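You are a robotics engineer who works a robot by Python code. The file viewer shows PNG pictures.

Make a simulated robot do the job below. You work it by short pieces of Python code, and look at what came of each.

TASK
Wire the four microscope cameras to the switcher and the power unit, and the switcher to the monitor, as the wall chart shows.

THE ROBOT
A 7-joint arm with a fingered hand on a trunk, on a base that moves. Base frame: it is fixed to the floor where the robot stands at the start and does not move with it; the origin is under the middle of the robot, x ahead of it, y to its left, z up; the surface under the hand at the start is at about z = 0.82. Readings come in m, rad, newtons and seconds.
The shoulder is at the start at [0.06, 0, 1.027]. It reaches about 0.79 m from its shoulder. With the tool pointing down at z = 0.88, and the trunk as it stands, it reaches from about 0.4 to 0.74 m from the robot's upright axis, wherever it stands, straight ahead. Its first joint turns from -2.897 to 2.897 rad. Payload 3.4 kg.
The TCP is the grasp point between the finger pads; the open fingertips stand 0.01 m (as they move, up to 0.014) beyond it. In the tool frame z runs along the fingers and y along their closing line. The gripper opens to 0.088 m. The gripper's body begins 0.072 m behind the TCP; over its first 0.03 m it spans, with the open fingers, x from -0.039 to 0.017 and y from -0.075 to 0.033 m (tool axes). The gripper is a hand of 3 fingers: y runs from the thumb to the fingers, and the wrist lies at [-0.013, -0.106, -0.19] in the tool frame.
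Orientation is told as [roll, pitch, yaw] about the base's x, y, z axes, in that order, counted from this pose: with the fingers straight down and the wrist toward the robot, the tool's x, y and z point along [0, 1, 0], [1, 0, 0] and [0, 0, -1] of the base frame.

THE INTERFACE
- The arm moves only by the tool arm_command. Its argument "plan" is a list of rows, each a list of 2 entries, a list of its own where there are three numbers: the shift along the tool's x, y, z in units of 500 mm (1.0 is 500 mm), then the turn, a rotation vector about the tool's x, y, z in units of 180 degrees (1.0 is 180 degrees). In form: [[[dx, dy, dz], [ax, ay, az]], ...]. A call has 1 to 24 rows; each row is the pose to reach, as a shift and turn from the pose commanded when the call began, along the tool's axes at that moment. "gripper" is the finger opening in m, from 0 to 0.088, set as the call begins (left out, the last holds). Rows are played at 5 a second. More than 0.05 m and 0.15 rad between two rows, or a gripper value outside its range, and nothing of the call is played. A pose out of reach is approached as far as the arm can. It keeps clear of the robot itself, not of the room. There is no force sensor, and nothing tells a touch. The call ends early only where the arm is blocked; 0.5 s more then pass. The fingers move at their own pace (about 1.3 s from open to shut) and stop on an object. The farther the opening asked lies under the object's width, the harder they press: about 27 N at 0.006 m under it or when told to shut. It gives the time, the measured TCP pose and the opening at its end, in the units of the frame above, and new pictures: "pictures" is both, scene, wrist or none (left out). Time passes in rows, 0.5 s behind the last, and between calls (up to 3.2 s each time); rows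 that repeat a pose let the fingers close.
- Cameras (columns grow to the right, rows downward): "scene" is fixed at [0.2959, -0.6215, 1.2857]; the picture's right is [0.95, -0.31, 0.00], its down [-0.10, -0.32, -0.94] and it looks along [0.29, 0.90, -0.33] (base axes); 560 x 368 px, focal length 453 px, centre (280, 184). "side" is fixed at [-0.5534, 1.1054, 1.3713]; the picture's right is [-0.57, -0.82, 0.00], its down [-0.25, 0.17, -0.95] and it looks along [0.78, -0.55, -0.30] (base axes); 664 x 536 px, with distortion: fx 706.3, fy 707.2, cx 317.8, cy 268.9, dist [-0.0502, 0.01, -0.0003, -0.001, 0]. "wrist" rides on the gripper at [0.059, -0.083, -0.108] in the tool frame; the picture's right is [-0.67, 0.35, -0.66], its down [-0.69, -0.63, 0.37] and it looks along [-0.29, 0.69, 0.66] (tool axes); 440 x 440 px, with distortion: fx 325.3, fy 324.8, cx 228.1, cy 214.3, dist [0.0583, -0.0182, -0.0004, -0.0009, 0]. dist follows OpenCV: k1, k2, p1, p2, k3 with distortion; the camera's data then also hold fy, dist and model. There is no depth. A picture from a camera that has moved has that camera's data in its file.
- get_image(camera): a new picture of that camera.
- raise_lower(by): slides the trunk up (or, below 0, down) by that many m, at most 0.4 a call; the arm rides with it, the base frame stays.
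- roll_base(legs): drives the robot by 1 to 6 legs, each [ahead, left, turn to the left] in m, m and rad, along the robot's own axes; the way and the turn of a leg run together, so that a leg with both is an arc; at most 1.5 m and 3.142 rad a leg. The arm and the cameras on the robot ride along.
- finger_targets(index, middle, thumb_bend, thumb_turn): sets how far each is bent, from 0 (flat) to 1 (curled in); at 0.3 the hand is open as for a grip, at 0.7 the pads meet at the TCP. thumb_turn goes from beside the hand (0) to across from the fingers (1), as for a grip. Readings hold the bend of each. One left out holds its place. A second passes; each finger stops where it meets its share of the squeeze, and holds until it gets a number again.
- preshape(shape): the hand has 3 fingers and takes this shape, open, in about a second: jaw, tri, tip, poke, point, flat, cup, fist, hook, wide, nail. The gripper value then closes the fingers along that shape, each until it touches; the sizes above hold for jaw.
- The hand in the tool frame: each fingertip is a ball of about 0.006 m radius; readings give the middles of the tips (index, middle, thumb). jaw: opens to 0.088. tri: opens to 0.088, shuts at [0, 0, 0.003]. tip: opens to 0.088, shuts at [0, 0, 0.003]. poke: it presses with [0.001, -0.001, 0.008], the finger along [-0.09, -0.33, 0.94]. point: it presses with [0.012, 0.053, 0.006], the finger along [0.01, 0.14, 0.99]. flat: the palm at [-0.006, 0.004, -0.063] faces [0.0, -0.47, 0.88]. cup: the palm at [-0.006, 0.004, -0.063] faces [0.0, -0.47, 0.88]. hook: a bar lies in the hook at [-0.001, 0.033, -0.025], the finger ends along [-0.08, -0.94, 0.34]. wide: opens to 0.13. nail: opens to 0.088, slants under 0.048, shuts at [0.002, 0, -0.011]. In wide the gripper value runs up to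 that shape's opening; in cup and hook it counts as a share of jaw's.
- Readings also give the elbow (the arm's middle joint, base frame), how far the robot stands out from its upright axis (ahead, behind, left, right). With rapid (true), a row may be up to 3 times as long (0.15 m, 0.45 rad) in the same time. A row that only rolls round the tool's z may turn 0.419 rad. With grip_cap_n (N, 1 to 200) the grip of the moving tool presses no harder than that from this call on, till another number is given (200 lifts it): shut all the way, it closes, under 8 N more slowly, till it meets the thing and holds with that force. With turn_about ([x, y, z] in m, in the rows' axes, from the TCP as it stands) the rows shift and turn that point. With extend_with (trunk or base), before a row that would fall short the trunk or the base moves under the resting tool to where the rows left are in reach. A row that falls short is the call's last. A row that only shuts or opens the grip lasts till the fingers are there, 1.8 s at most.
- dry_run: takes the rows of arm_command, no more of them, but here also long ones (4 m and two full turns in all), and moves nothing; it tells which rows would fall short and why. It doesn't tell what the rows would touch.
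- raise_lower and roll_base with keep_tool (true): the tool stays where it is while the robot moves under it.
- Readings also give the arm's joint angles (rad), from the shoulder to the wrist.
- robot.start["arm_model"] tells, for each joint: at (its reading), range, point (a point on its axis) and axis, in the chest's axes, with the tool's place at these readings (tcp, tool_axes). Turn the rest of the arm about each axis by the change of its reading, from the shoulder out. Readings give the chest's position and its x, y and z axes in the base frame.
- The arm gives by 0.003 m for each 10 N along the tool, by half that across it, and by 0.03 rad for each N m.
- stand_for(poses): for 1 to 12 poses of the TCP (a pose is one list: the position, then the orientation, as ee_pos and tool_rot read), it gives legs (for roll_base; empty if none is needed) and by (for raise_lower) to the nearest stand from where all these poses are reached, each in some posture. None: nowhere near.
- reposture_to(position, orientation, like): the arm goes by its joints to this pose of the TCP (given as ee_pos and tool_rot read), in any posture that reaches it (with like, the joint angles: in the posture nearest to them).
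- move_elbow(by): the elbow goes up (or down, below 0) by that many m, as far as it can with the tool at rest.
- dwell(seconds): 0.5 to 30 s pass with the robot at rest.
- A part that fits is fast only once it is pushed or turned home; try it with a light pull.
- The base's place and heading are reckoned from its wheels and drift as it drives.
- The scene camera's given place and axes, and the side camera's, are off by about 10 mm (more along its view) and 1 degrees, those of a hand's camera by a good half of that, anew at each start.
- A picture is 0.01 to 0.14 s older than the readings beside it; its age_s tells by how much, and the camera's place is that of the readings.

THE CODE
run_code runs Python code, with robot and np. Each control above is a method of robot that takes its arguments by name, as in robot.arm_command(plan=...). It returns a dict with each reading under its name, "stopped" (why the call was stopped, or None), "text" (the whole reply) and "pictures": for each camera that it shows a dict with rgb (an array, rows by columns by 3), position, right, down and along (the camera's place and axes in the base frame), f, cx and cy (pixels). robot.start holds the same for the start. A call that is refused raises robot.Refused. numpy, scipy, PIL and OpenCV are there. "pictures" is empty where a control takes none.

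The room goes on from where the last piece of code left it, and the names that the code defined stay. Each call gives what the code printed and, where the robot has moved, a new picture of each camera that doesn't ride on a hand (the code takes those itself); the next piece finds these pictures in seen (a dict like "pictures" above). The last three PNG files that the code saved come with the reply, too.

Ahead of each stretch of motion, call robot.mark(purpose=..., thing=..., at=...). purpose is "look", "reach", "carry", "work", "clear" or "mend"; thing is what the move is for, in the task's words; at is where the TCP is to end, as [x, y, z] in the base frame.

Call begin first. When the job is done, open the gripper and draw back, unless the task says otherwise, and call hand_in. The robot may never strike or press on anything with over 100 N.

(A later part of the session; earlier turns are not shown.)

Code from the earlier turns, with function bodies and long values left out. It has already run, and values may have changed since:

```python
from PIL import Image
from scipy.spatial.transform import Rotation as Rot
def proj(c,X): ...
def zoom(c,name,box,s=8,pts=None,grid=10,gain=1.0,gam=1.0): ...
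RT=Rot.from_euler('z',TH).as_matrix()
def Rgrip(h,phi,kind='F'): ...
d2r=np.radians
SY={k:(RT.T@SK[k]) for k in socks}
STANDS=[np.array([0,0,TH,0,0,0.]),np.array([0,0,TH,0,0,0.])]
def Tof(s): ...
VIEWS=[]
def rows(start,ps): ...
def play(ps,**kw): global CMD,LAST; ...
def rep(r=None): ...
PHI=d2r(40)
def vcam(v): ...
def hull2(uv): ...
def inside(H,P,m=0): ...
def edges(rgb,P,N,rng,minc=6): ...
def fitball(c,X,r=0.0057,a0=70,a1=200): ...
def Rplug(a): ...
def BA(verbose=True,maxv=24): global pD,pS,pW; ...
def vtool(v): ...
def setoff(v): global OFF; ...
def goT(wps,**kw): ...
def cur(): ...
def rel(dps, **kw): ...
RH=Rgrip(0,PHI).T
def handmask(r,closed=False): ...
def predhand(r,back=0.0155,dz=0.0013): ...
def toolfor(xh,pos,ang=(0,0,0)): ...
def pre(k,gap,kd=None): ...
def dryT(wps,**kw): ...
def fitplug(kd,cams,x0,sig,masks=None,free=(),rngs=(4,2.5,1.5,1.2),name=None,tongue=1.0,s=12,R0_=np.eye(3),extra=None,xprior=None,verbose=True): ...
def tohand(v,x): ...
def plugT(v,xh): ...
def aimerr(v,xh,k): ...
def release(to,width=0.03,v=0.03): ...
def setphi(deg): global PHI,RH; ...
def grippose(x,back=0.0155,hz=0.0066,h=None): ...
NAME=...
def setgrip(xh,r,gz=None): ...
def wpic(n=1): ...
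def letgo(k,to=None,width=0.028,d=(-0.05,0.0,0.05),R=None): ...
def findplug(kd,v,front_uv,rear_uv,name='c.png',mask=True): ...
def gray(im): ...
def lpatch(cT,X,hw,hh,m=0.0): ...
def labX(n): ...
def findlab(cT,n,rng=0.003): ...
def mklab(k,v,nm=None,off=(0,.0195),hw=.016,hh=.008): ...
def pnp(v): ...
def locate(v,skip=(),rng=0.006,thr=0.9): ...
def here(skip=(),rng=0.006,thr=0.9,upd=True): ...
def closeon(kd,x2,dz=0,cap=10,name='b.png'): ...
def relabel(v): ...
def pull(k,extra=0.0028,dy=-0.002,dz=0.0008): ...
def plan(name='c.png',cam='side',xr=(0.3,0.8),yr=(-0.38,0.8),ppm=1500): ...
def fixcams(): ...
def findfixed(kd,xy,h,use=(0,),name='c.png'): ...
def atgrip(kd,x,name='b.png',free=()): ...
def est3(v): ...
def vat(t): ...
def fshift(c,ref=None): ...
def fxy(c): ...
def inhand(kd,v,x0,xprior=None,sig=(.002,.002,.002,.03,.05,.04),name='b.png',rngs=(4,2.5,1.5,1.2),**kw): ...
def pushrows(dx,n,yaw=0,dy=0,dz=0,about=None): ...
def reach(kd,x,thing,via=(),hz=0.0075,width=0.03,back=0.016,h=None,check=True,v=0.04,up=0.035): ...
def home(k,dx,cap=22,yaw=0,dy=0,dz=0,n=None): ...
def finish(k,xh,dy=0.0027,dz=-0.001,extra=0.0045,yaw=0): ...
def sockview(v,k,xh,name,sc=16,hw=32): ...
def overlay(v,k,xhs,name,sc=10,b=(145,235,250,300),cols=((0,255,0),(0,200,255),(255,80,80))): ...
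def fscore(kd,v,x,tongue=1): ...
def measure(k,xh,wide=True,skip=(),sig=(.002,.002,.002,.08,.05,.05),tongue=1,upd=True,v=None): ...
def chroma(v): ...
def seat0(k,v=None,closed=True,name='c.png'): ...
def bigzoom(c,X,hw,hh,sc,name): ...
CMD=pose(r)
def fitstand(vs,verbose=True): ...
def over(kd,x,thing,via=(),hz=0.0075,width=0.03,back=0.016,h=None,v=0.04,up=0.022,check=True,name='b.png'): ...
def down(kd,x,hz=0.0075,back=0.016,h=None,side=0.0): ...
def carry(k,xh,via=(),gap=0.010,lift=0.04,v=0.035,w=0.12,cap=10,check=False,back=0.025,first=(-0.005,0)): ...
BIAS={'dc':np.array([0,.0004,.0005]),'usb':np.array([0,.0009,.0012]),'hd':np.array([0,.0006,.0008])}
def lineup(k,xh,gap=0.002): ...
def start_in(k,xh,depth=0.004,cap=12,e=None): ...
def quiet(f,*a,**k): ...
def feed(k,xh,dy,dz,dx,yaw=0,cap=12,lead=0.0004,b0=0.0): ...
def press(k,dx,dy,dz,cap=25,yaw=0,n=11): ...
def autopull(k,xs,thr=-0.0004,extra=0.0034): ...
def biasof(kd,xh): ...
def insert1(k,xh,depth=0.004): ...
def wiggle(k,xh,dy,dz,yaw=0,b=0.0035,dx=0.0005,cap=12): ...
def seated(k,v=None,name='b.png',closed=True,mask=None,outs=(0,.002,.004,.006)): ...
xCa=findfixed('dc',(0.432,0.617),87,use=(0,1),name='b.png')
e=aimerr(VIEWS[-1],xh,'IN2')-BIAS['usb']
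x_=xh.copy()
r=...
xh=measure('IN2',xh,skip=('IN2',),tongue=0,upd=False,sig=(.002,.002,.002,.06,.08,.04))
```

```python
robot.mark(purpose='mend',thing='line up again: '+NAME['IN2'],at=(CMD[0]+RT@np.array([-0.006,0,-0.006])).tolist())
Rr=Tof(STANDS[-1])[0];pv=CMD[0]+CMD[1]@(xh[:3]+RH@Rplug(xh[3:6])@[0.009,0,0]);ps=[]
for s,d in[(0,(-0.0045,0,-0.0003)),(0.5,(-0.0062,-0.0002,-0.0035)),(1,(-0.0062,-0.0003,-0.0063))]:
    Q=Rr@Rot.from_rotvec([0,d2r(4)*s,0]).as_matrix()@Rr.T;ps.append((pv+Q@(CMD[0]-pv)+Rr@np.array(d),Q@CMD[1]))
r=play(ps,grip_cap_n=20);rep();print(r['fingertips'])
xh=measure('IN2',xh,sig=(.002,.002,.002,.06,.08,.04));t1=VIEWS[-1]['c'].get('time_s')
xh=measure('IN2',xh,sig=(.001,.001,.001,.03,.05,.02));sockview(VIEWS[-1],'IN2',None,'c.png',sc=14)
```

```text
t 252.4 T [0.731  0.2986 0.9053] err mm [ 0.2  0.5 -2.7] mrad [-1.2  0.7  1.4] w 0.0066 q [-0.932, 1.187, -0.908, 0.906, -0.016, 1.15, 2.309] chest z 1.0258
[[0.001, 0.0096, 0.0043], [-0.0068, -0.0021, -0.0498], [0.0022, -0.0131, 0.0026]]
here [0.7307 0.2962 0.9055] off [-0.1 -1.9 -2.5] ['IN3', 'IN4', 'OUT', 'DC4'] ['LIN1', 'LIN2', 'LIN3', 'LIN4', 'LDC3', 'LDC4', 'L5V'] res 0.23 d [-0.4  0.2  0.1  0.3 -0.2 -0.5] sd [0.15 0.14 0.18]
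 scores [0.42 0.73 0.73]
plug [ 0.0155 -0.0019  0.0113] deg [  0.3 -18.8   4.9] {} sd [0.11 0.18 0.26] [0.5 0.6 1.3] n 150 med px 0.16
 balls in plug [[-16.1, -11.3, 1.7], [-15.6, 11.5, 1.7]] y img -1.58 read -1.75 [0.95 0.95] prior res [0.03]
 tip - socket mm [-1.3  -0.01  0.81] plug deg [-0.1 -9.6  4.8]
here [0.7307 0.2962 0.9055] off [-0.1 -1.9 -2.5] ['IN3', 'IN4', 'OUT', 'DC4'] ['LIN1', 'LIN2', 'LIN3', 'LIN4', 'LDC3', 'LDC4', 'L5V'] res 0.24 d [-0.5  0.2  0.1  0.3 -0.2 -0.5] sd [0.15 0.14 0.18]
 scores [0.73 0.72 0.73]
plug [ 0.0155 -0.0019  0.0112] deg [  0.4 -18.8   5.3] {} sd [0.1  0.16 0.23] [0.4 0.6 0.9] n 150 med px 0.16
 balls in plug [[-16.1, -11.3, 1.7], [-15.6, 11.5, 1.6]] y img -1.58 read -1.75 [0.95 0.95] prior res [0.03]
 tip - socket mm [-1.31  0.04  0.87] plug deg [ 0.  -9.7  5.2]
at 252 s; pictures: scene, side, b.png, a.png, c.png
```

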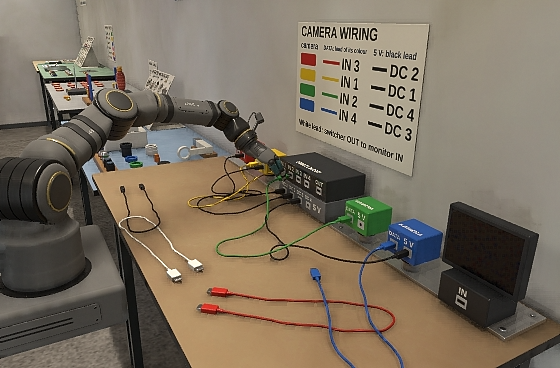

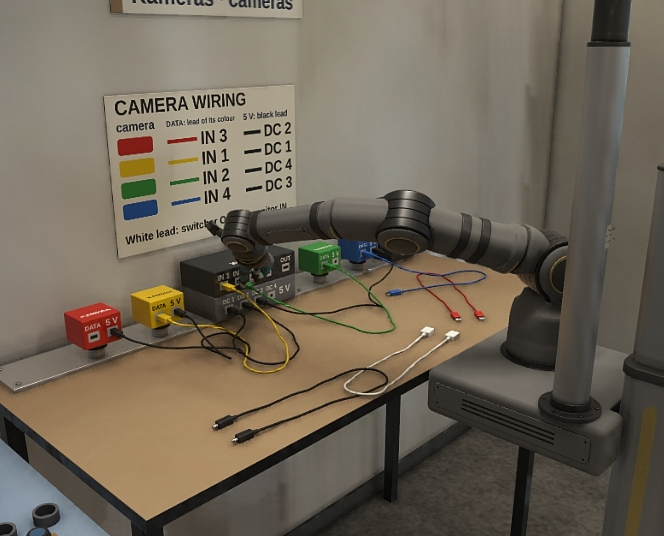

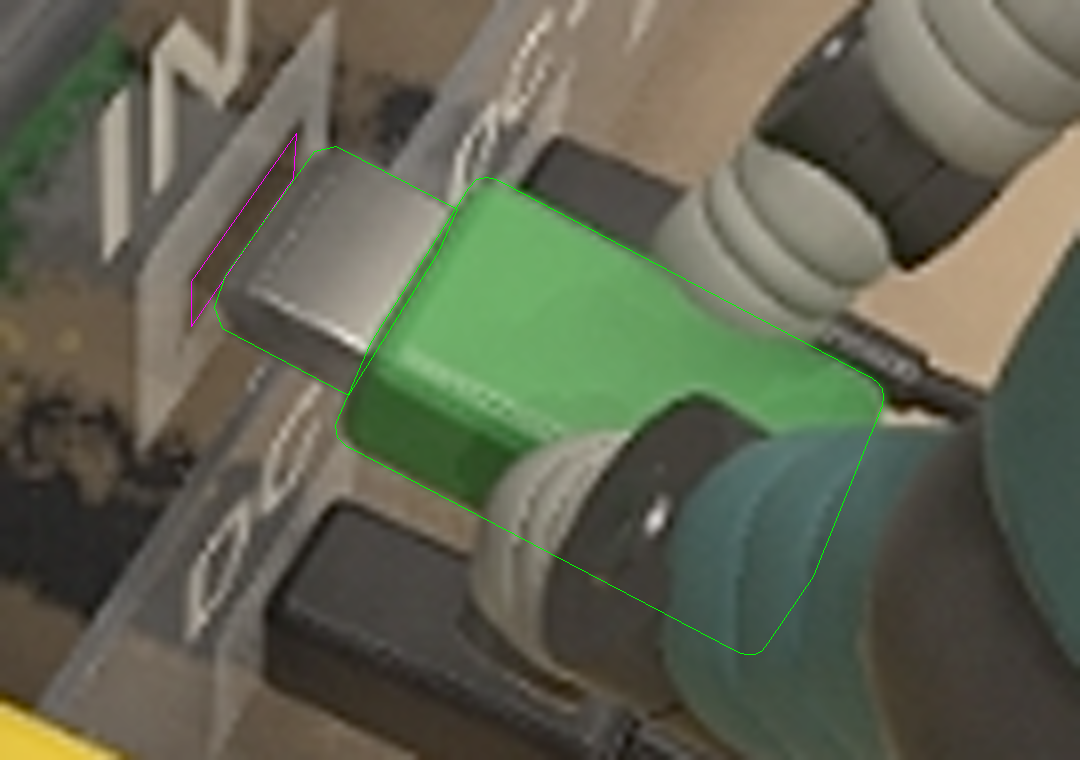

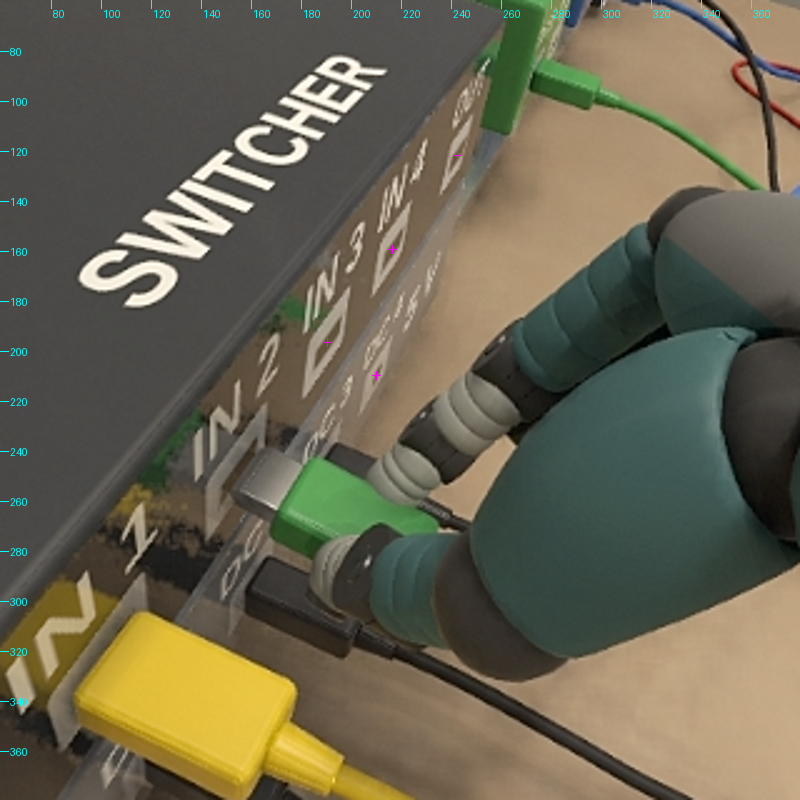

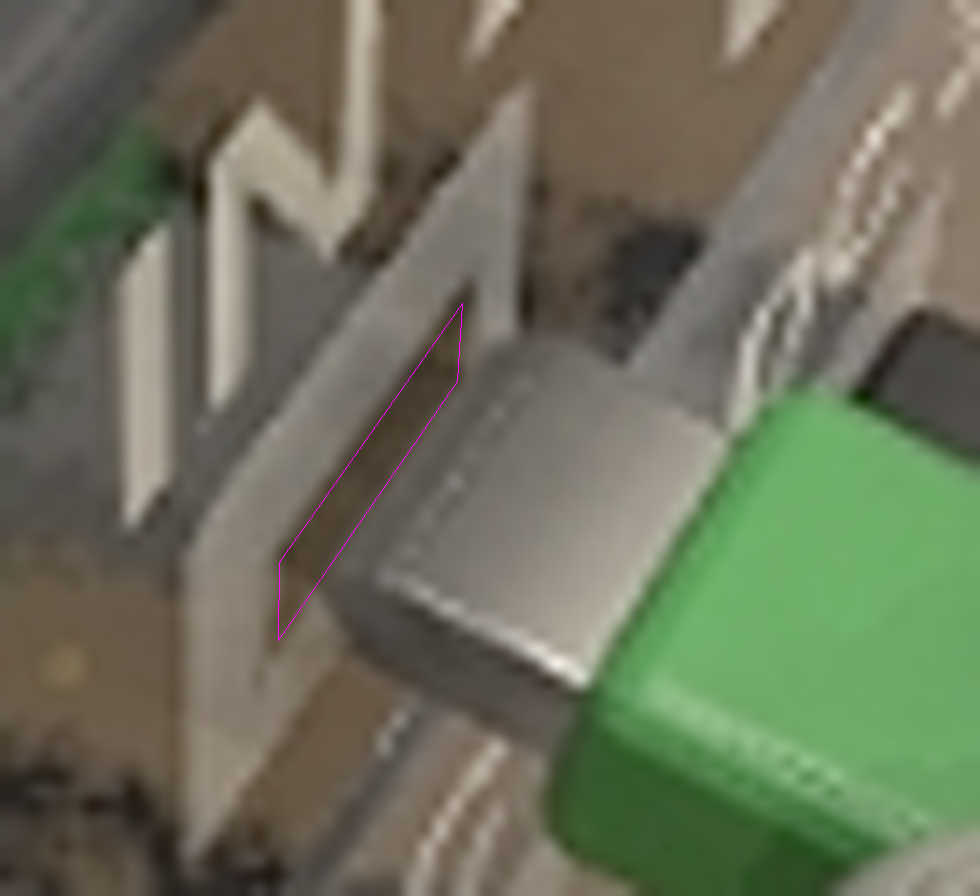

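```python
robot.mark(purpose='work',thing='plug in: '+NAME['IN2'],at=(CMD[0]+RT@np.array([0.015,0.002,0.002])).tolist())
Rr=Tof(STANDS[-1])[0];pv=CMD[0]+CMD[1]@(xh[:3]+RH@Rplug(xh[3:6])@[0.009,0,0]);Q=Rr@Rot.from_rotvec([d2r(-2),0,0]).as_matrix()@Rr.T
ps=[(pv+Q@(CMD[0]-pv)+Rr@np.array(d)*1e-3,Q@CMD[1]) for d in[(0,0,-0.9),(1.4,0,-0.9),(2.9,0,-0.8),(4.1,0.1,0.4),(5.1,0.3,1.9),(6,0.5,3.0)]]
r=play(ps,grip_cap_n=20);rep();print(r['fingertips'])
x_=xh.copy();x_[4]=d2r(-11);x_[:3]=[0.0135,-0.0018,0.0122]
xh=measure('IN2',x_,skip=('IN2',),tongue=0,upd=False,sig=(.003,.002,.003,.06,.15,.05));print(' give',((vtool(VIEWS[-1])[0]-cur()[0])*1e3).round(1));sockview(VIEWS[-1],'IN2',None,'c.png',sc=14)
```

```text
t 253.9 T [0.735  0.2988 0.91  ] err mm [-1.8  0.2 -1.1] mrad [-1.3  0.  -0.6] w 0.0066 q [-0.901, 1.225, -0.909, 0.82, -0.026, 1.203, 2.304] chest z 1.0267
[[0.0008, 0.0097, 0.0034], [-0.0068, -0.0021, -0.0498], [0.0013, -0.0118, 0.0025]]
here [0.7352 0.2964 0.9083] off [-0.1 -1.9 -2.5] ['IN3', 'IN4'] ['LIN1', 'LIN2', 'LIN3', 'LIN4', 'LDC4'] res 0.18 d [ 0.1  2.6  0.   1.3 -0.1 -0.3] sd [0.22 0.17 0.21]
 scores [0.78 0.78 0.77]
plug [ 0.0132 -0.0018  0.0129] deg [  1.7 -11.6   6.2] {} sd [0.2  0.28 0.38] [0.7 1.  1.8] n 88 med px 0.16
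 balls in plug [[-15.8, -10.8, 3.2], [-15.2, 10.7, 1.7]] y img -1.22 read -1.05 [0.95 0.94] prior res [0.03]
 tip - socket mm [ 2.25  0.21 -0.18] plug deg [ 1.3 -2.3  4.3]
 give [-1.5 -0.3 -0.2]
at 254 s; pictures: scene, side, b.png, a.png, c.png
```

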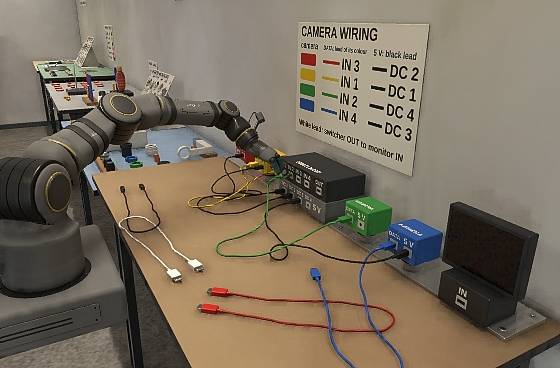

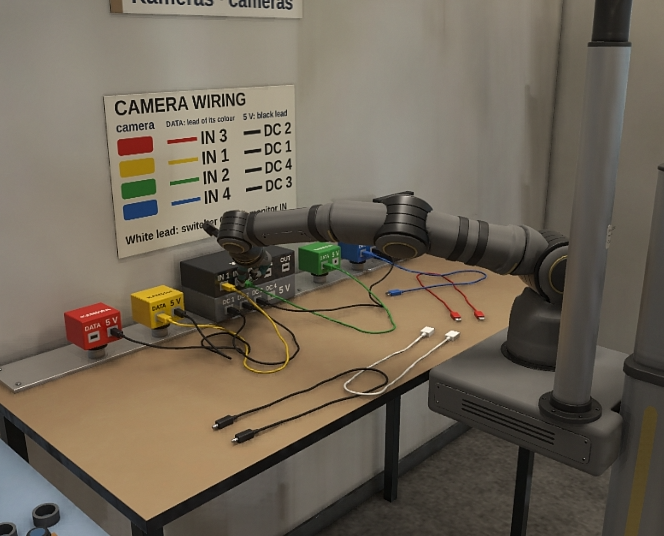

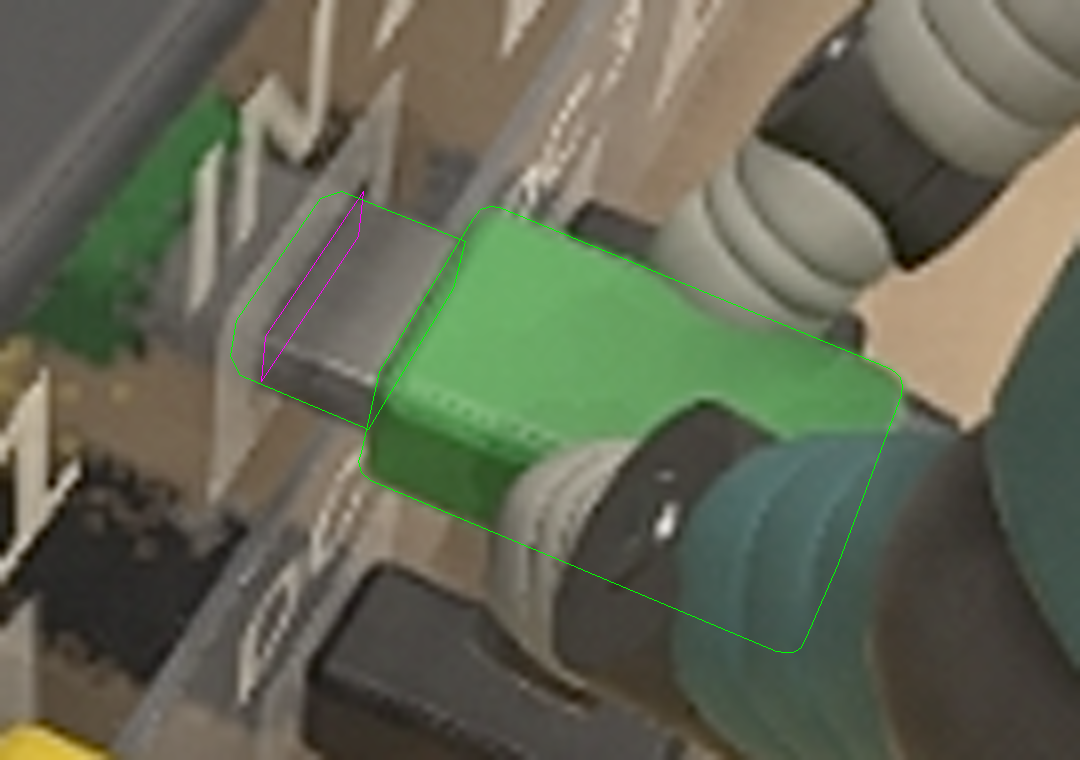

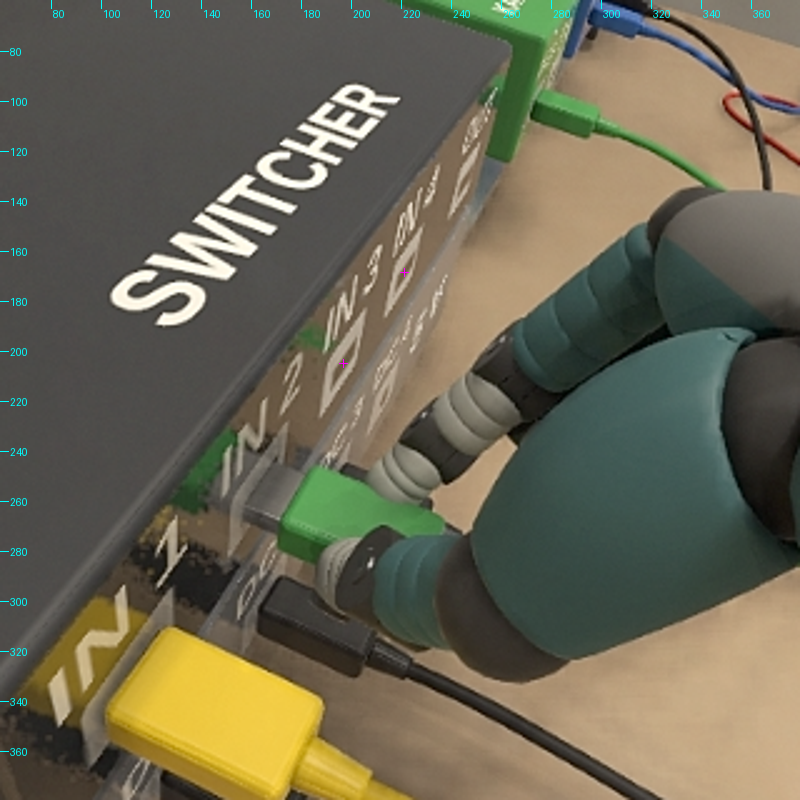

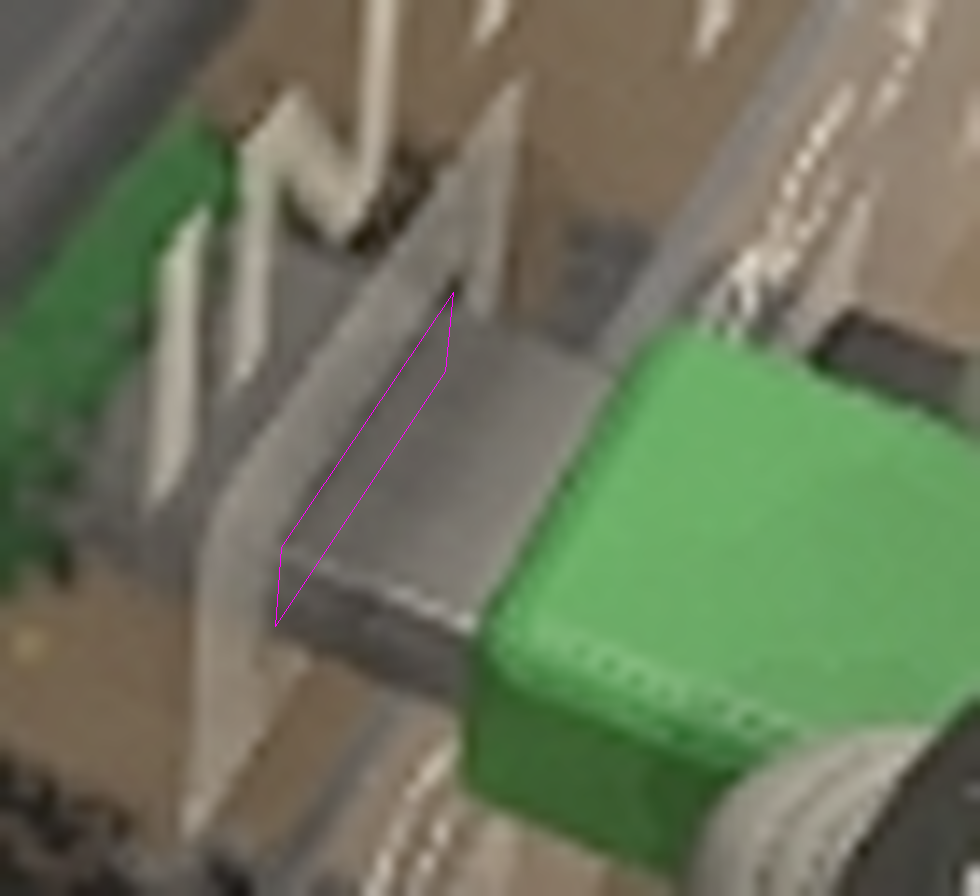

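```python
print(robot.dry_run(plan=rows(CMD,pushrows(0.014,4,0,0.003,-0.001)))['text'])
xs=press('IN2',0.0068+0.0052,0.0018,-0.0008);xs=autopull('IN2',xs,extra=0.004)
```

```text
every row is in reach
fingertips at the last pose, as now bent (base frame): [[0.688, 0.422, 0.906], [0.65, 0.429, 0.947], [0.683, 0.443, 0.907]]
t 256.5 T [0.744  0.2991 0.9108] err mm [-4.8 -1.3  0.5] mrad [-3.2  2.1 -6.7] w 0.0062 q [-0.827, 1.279, -0.897, 0.668, -0.016, 1.271, 2.295] chest z 1.0267
[[0.0001, 0.0105, 0.0042], [-0.0068, -0.0021, -0.0498], [-0.0003, -0.0098, 0.0019]]
here [0.7446 0.2978 0.909 ] off [-0.1 -1.9 -2.5] ['IN3'] ['LIN1', 'LIN2', 'LIN3'] res 0.22 d [ 1.2  3.1  0.1  0.8 -0.4 -0.2] sd [0.26 0.21 0.24]
 tips - socket [[-13.2, -10.8, 0.9], [-14.5, 9.6, 1.8]] give [-4.1 -0.7  1.3]
 seat IN2 face - panel mm [-0.12  0.   -0.17] deg [-1.3  1.2  4. ] score 0.77
t 257.4 T [0.7418 0.2977 0.9095] err mm [ 1.1 -2.  -1.8] mrad [-0.3 -1.   1.4] w 0.0071 q [-0.873, 1.244, -0.904, 0.766, -0.024, 1.22, 2.3] chest z 1.0272
[[0.0001, 0.0099, 0.0048], [-0.0068, -0.0021, -0.0498], [0.0021, -0.0129, 0.0017]]
here [0.7418 0.2969 0.9086] off [-0.1 -1.9 -2.5] ['IN3', 'IN4'] ['LIN1', 'LIN2', 'LIN3', 'LIN4'] res 0.28 d [ 0.1  2.  -0.4  0.6  0.4  0.5] sd [0.22 0.19 0.23]
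 seat IN2 face - panel mm [-0.13  0.06 -0.13] deg [-1.6 -0.4  3.6] score 0.8
PULLED give [ 1.2 -0.9 -0.2]
at 257 s; pictures: scene, side, a.png, b.png
```

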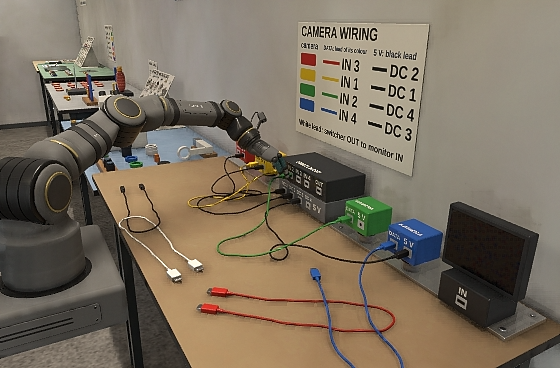

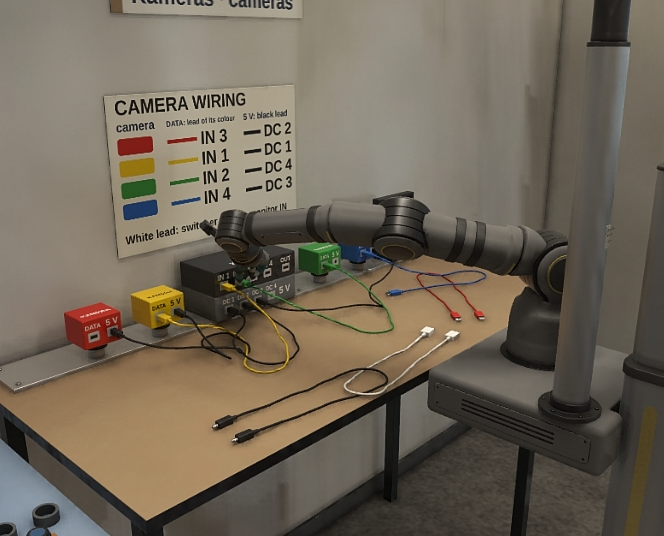

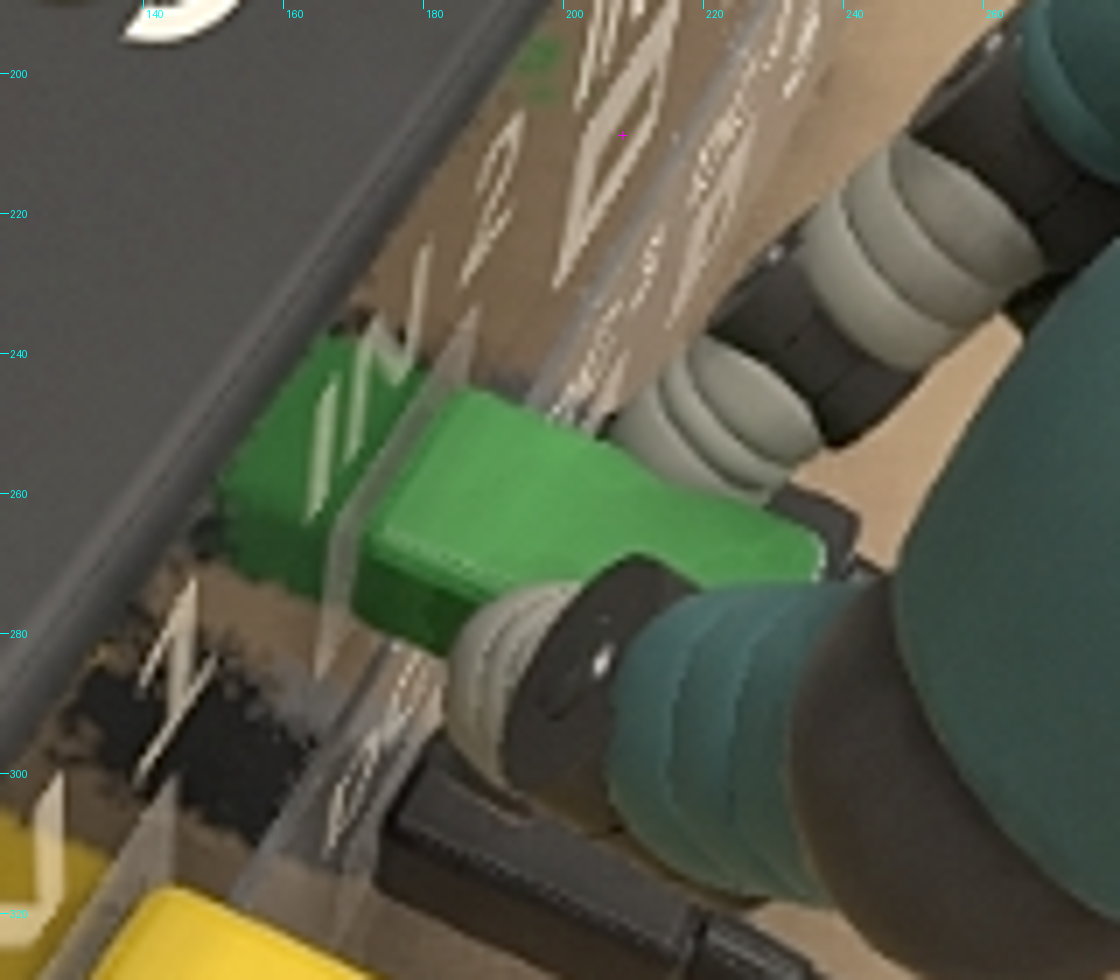

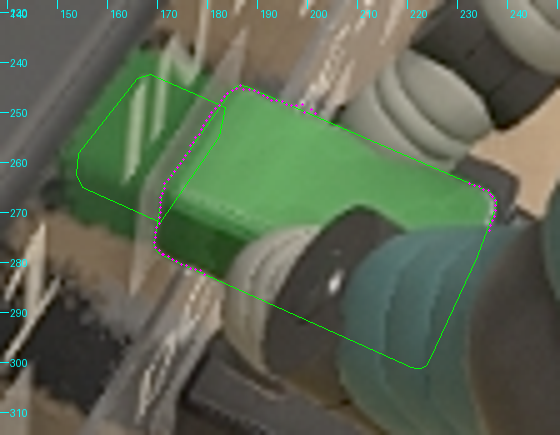

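```python
v=letgo('IN2',d=(-0.065,0.01,0.055),width=0.026,R=Rgrip(d2r(12),PHI))
for k in('IN1','DC2','DC3'): seated(k,v,closed=False,outs=(0,),name=None)
cs=fixcams();ims=[zoom(cs[0],None,(200,255,420,355),6,grid=10),zoom(cs[1],None,(190,160,410,280),6,grid=10)]
W=Image.new('RGB',(1320,1320));W.paste(ims[0],(0,0));W.paste(ims[1],(0,600));W.save('c.png')
```

```text
t 260.0 T [0.6754 0.309  0.965 ] err mm [-0.2 -0.7 -1.3] mrad [ 3.2 -1.2 -3.9] w 0.0269 q [-1.372, 0.874, -1.098, 1.559, -0.182, 0.726, 2.363] chest z 1.0269
here [0.6754 0.3081 0.9639] off [-0.2 -1.6 -2.3] ['IN3', 'IN4', 'OUT', 'DC4', 'gP'] ['LIN1', 'LIN2', 'LIN3', 'LIN4', 'LOUT', 'LDC3', 'LDC4', 'L5V'] res 0.15 d [-0.3  0.3  0.3 -0.2  0.2 -0.4] sd [0.25 0.22 0.22]
 seat IN2 face - panel mm [-0.23  0.18 -0.13] deg [-0.4  0.1 -0.2] score 0.72
 seat IN1 face - panel mm [-0.81  0.26 -0.05] deg [-2.3  0.8  1.1] score 0.86
 seat DC2 face - panel mm [-0.25  0.1  -0.01] deg [-2.   0.7  2.1] score 0.87
 seat DC3 face - panel mm [-0.34 -0.08  0.02] deg [-0.8 -0.7  2.6] score 0.88
at 260 s; pictures: scene, side, a.png, b.png, c.png
```

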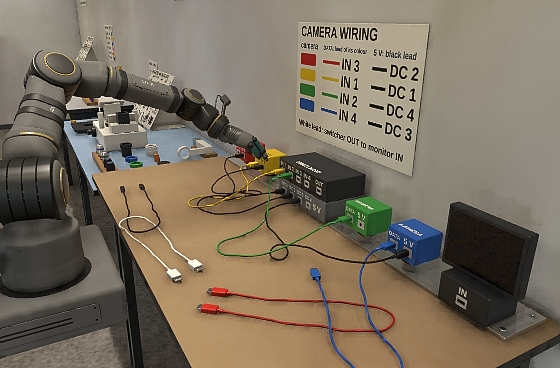

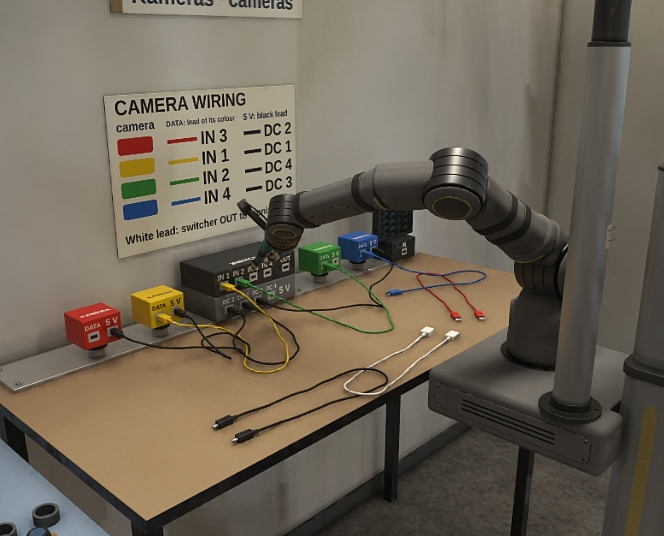

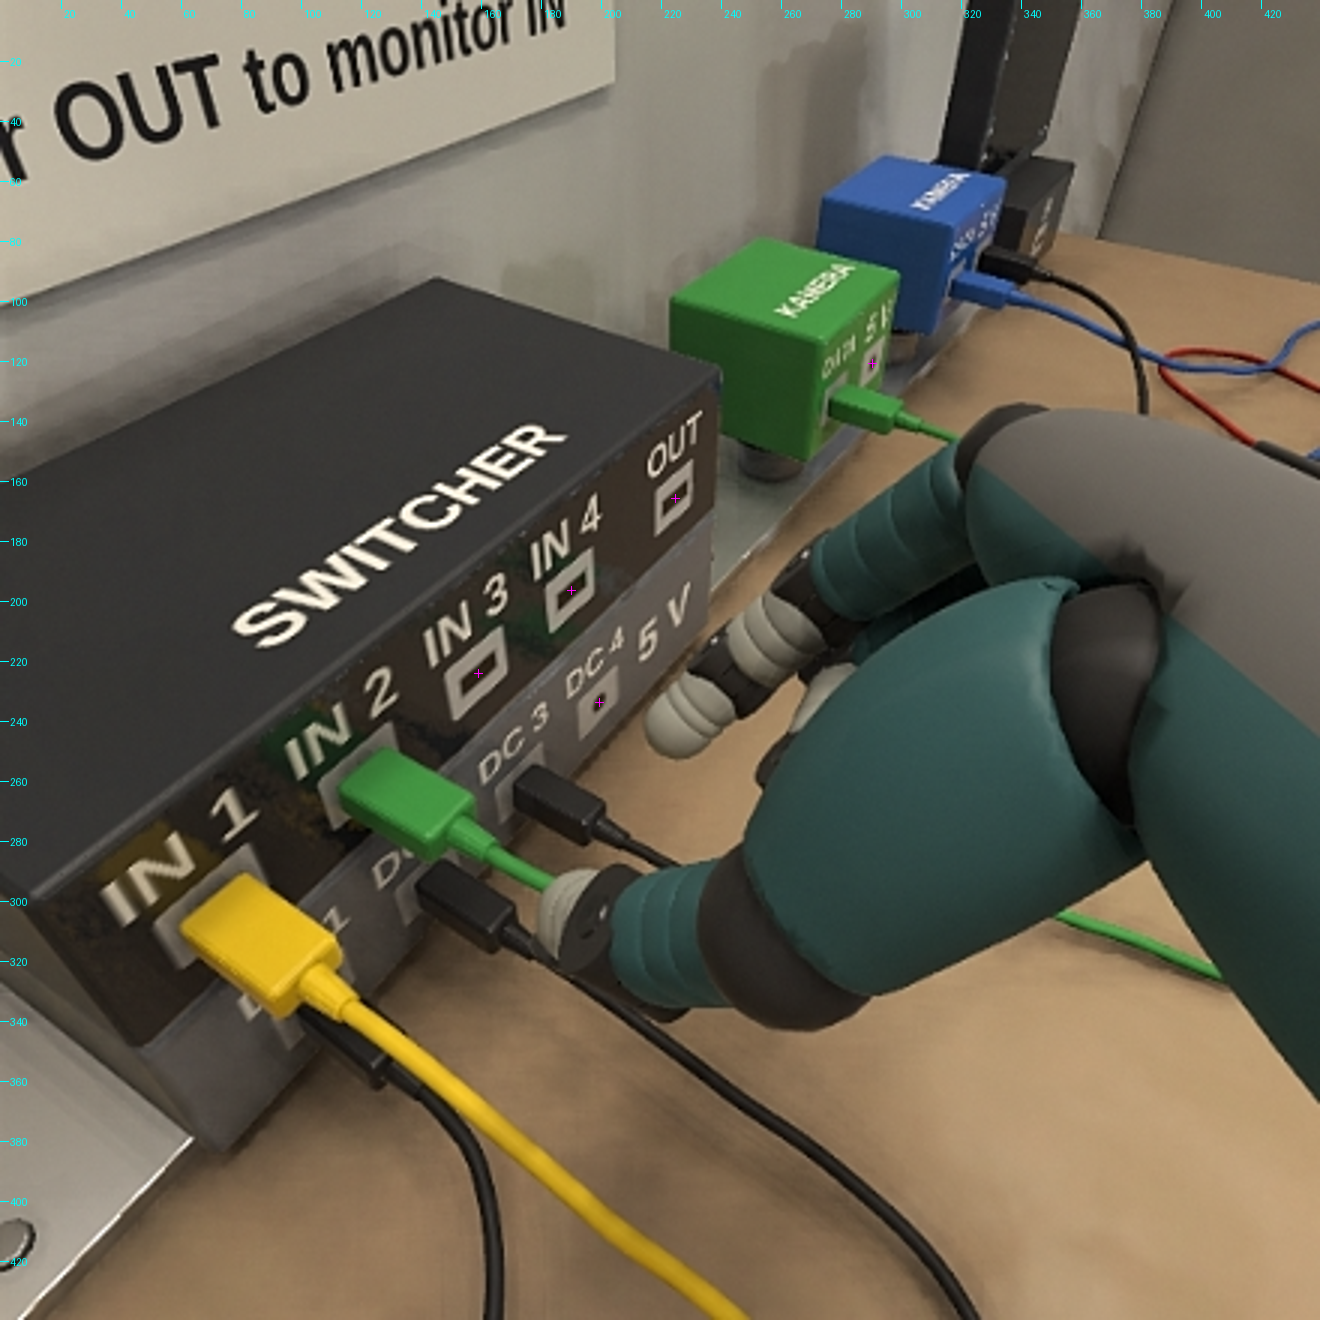

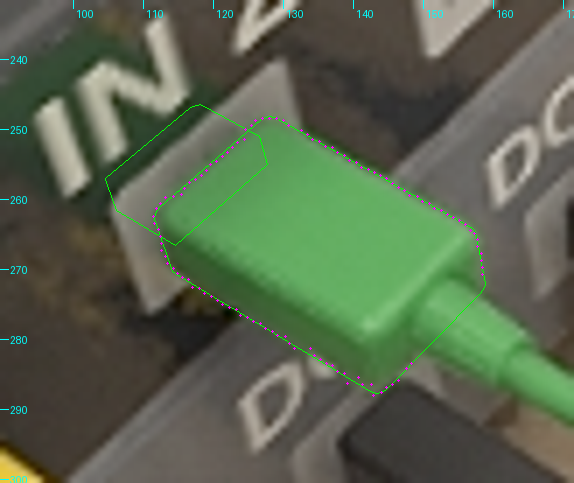

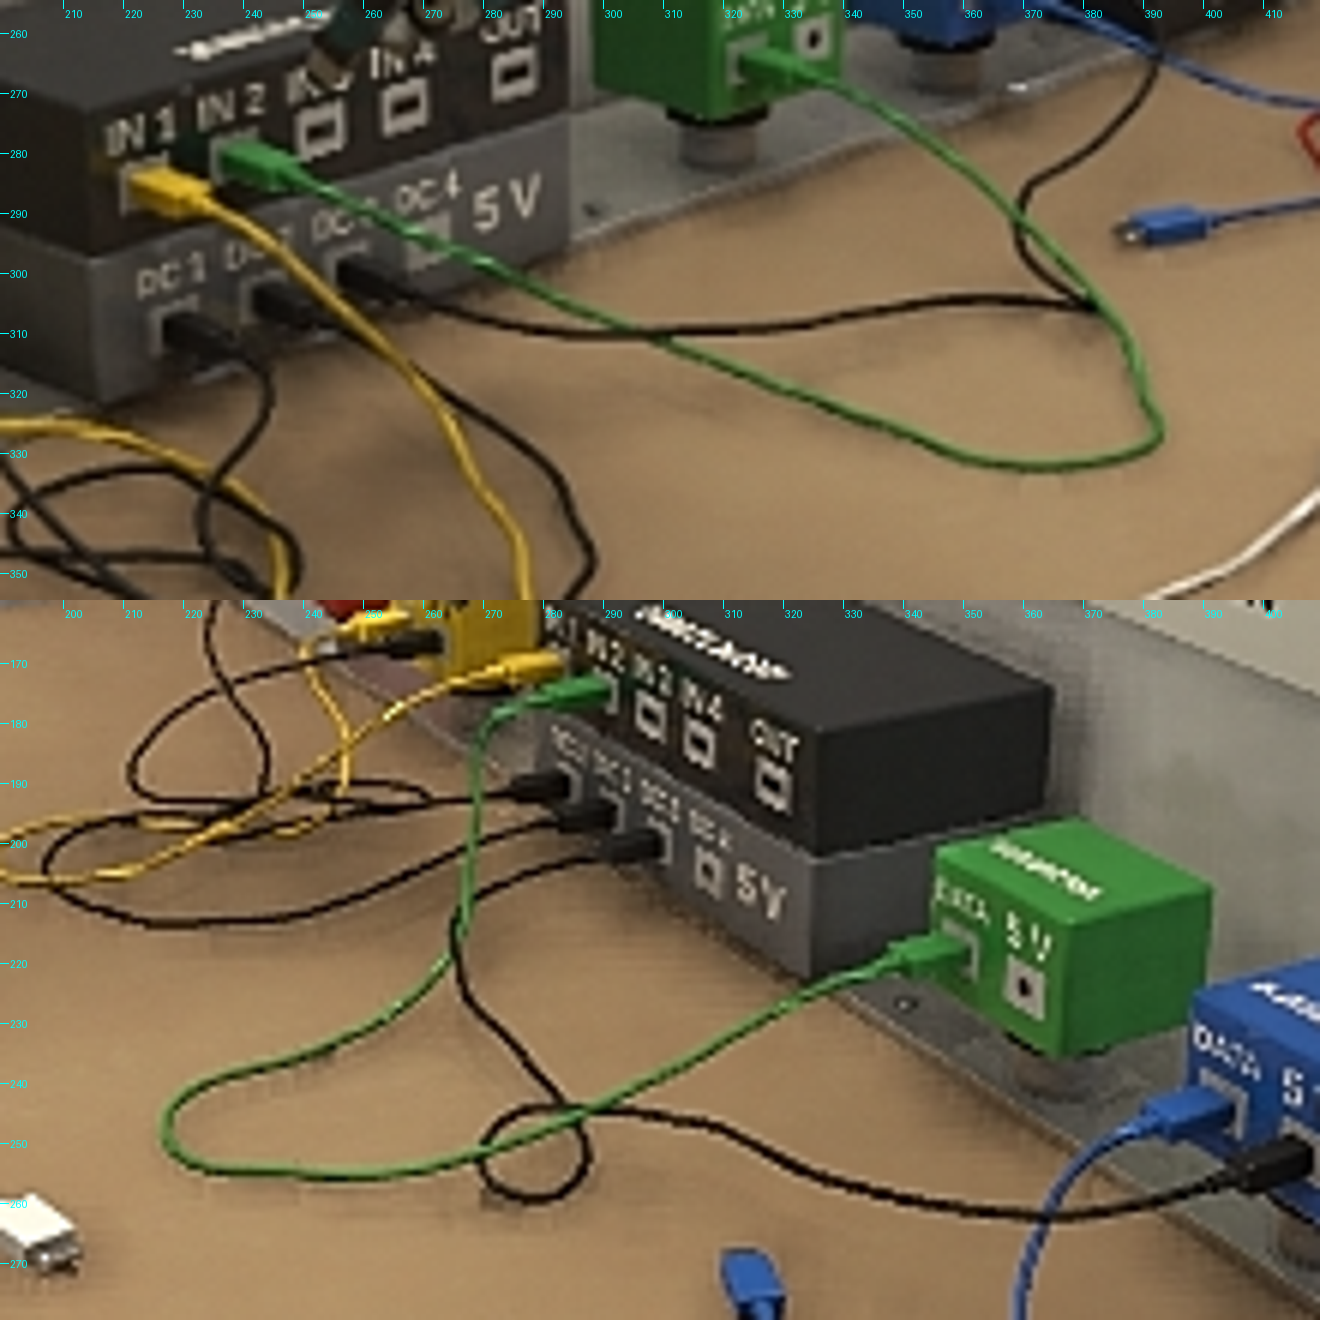

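```python
u=proj(vcam(v),SY['IN1'])[0].astype(int)
overlay(v,'IN1',[tohand(v,np.r_[SY['IN1'],-0.02,0,0])],'c.png',sc=12,b=(u[0]-25,u[1]-25,u[0]+55,u[1]+40))
OFF=(np.array([-.0005,-.0015,-.002]),np.eye(3))
x1=over('dc',xCa,'black lead for the green camera, first plug',via=[(np.array([0.53,0.49,0.94]),Rgrip(d2r(58),PHI))],width=0.03,back=0.017)
```

```text
12 every row is in reach
fingertips at the last pose, as now bent (base frame): [[0.334, 0.674, 0.829], [0.316, 0.637, 0.856], [0.295, 0.668, 0.829]]
t 265.5 T [0.4316 0.5959 0.8589] err mm [ 0.3 -0.9 -1.3] mrad [ 4.   1.9 -1.3] w 0.0298 q [-0.244, 0.96, 1.044, 1.939, -2.272, 0.908, 2.922] chest z 1.0263
here [0.4298 0.5948 0.8589] off [-1.4 -1.9 -1.4] ['rD'] [] res 0.03 d [-0.4 -1.5 -0.7 -0.4  0.1  0.1] sd [0.45 0.43 0.48]
plug [0.4309 0.6182 0.8263] deg [89.8 -0.   0. ] {} sd [0.13 0.1  0.2 ] [0.3 0.1 0.1] n 97 med px 0.12
at 266 s; pictures: scene, side, c.png, a.png, b.png
```

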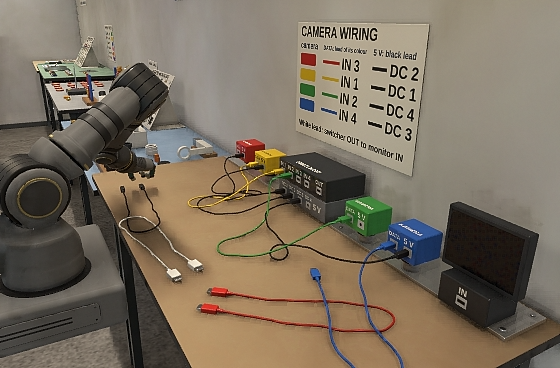

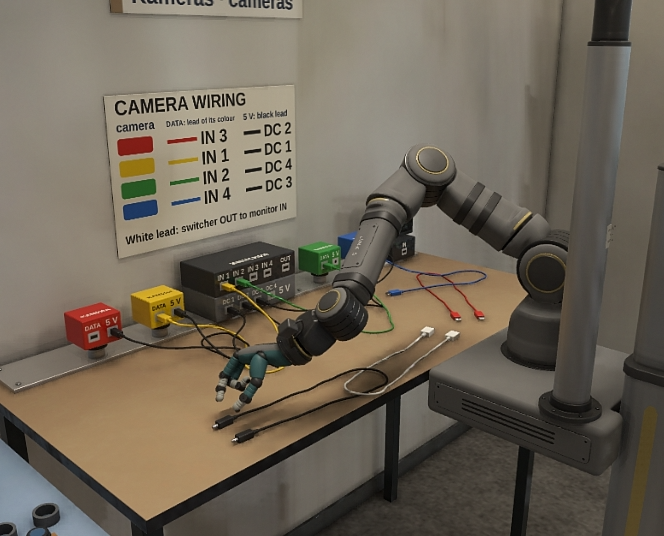

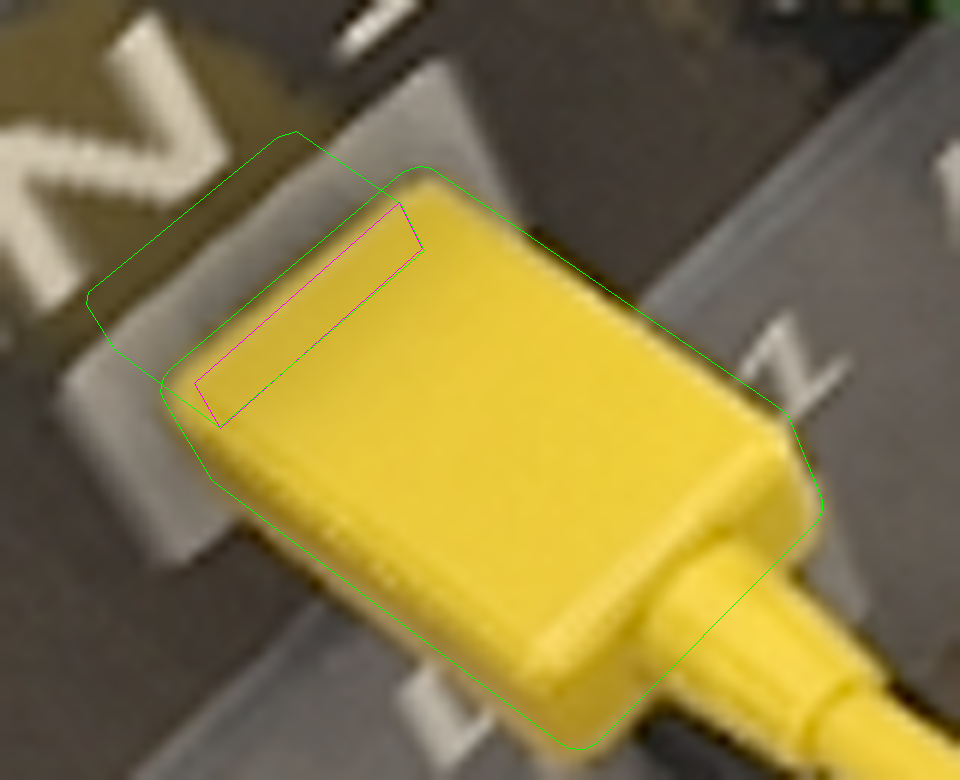

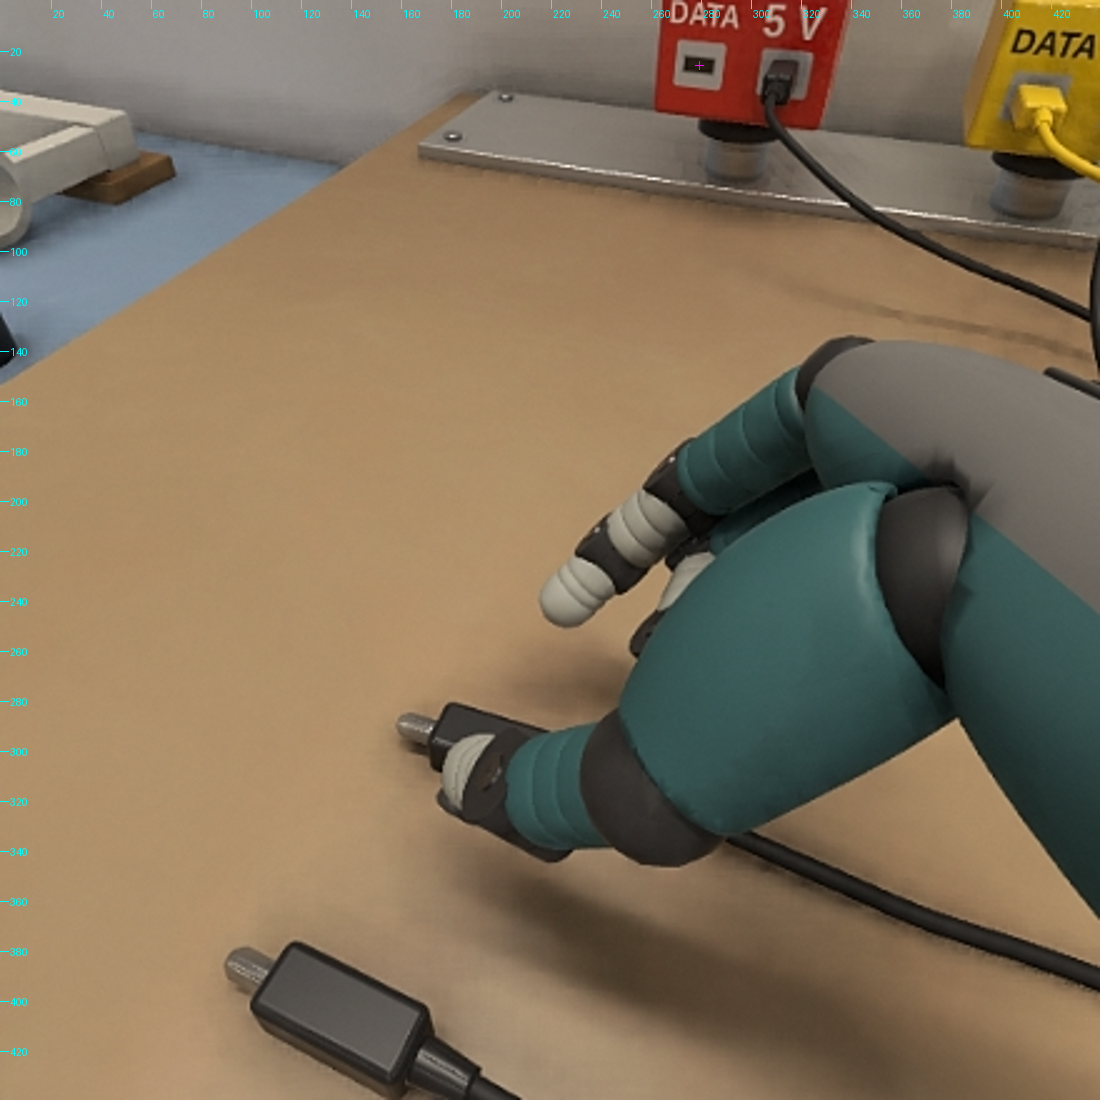

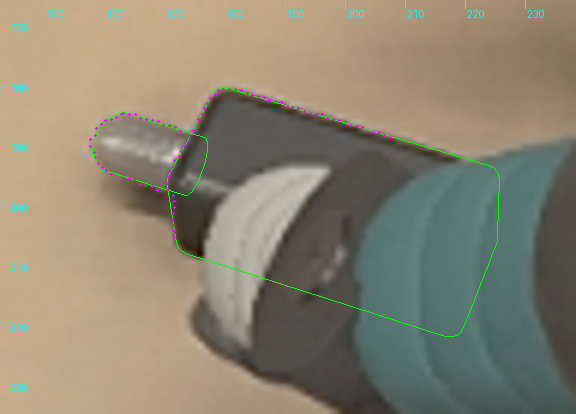

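```python
x2=down('dc',x1,hz=0.0075,back=0.017)
```

```text
t 266.5 T [0.4303 0.6001 0.8317] err mm [-1.9 -1.2  0.1] mrad [ 1.2  2.  -0.7] w 0.0298 q [-0.229, 1.114, 1.063, 1.902, -2.393, 0.951, 2.882] chest z 1.0279
here [0.4318 0.5987 0.8298] off [-0.4 -2.6 -1.9] [] [] res 0 d [0. 0. 0. 0. 0. 0.] sd [0.8 0.8 0.8]
plug [0.4315 0.6169 0.8262] deg [89.5 -0.  -0. ] {} sd [0.13 0.08 0.17] [0.2 0.1 0.1] n 170 med px 0.15
balls in plug frame [[-16.4, -21.3, 2.7], [-16.2, 21.5, 1.3]] height [8.1 6.8]
 z by size - rest z, mm -0.5
at 267 s; pictures: scene, side, b.png
```

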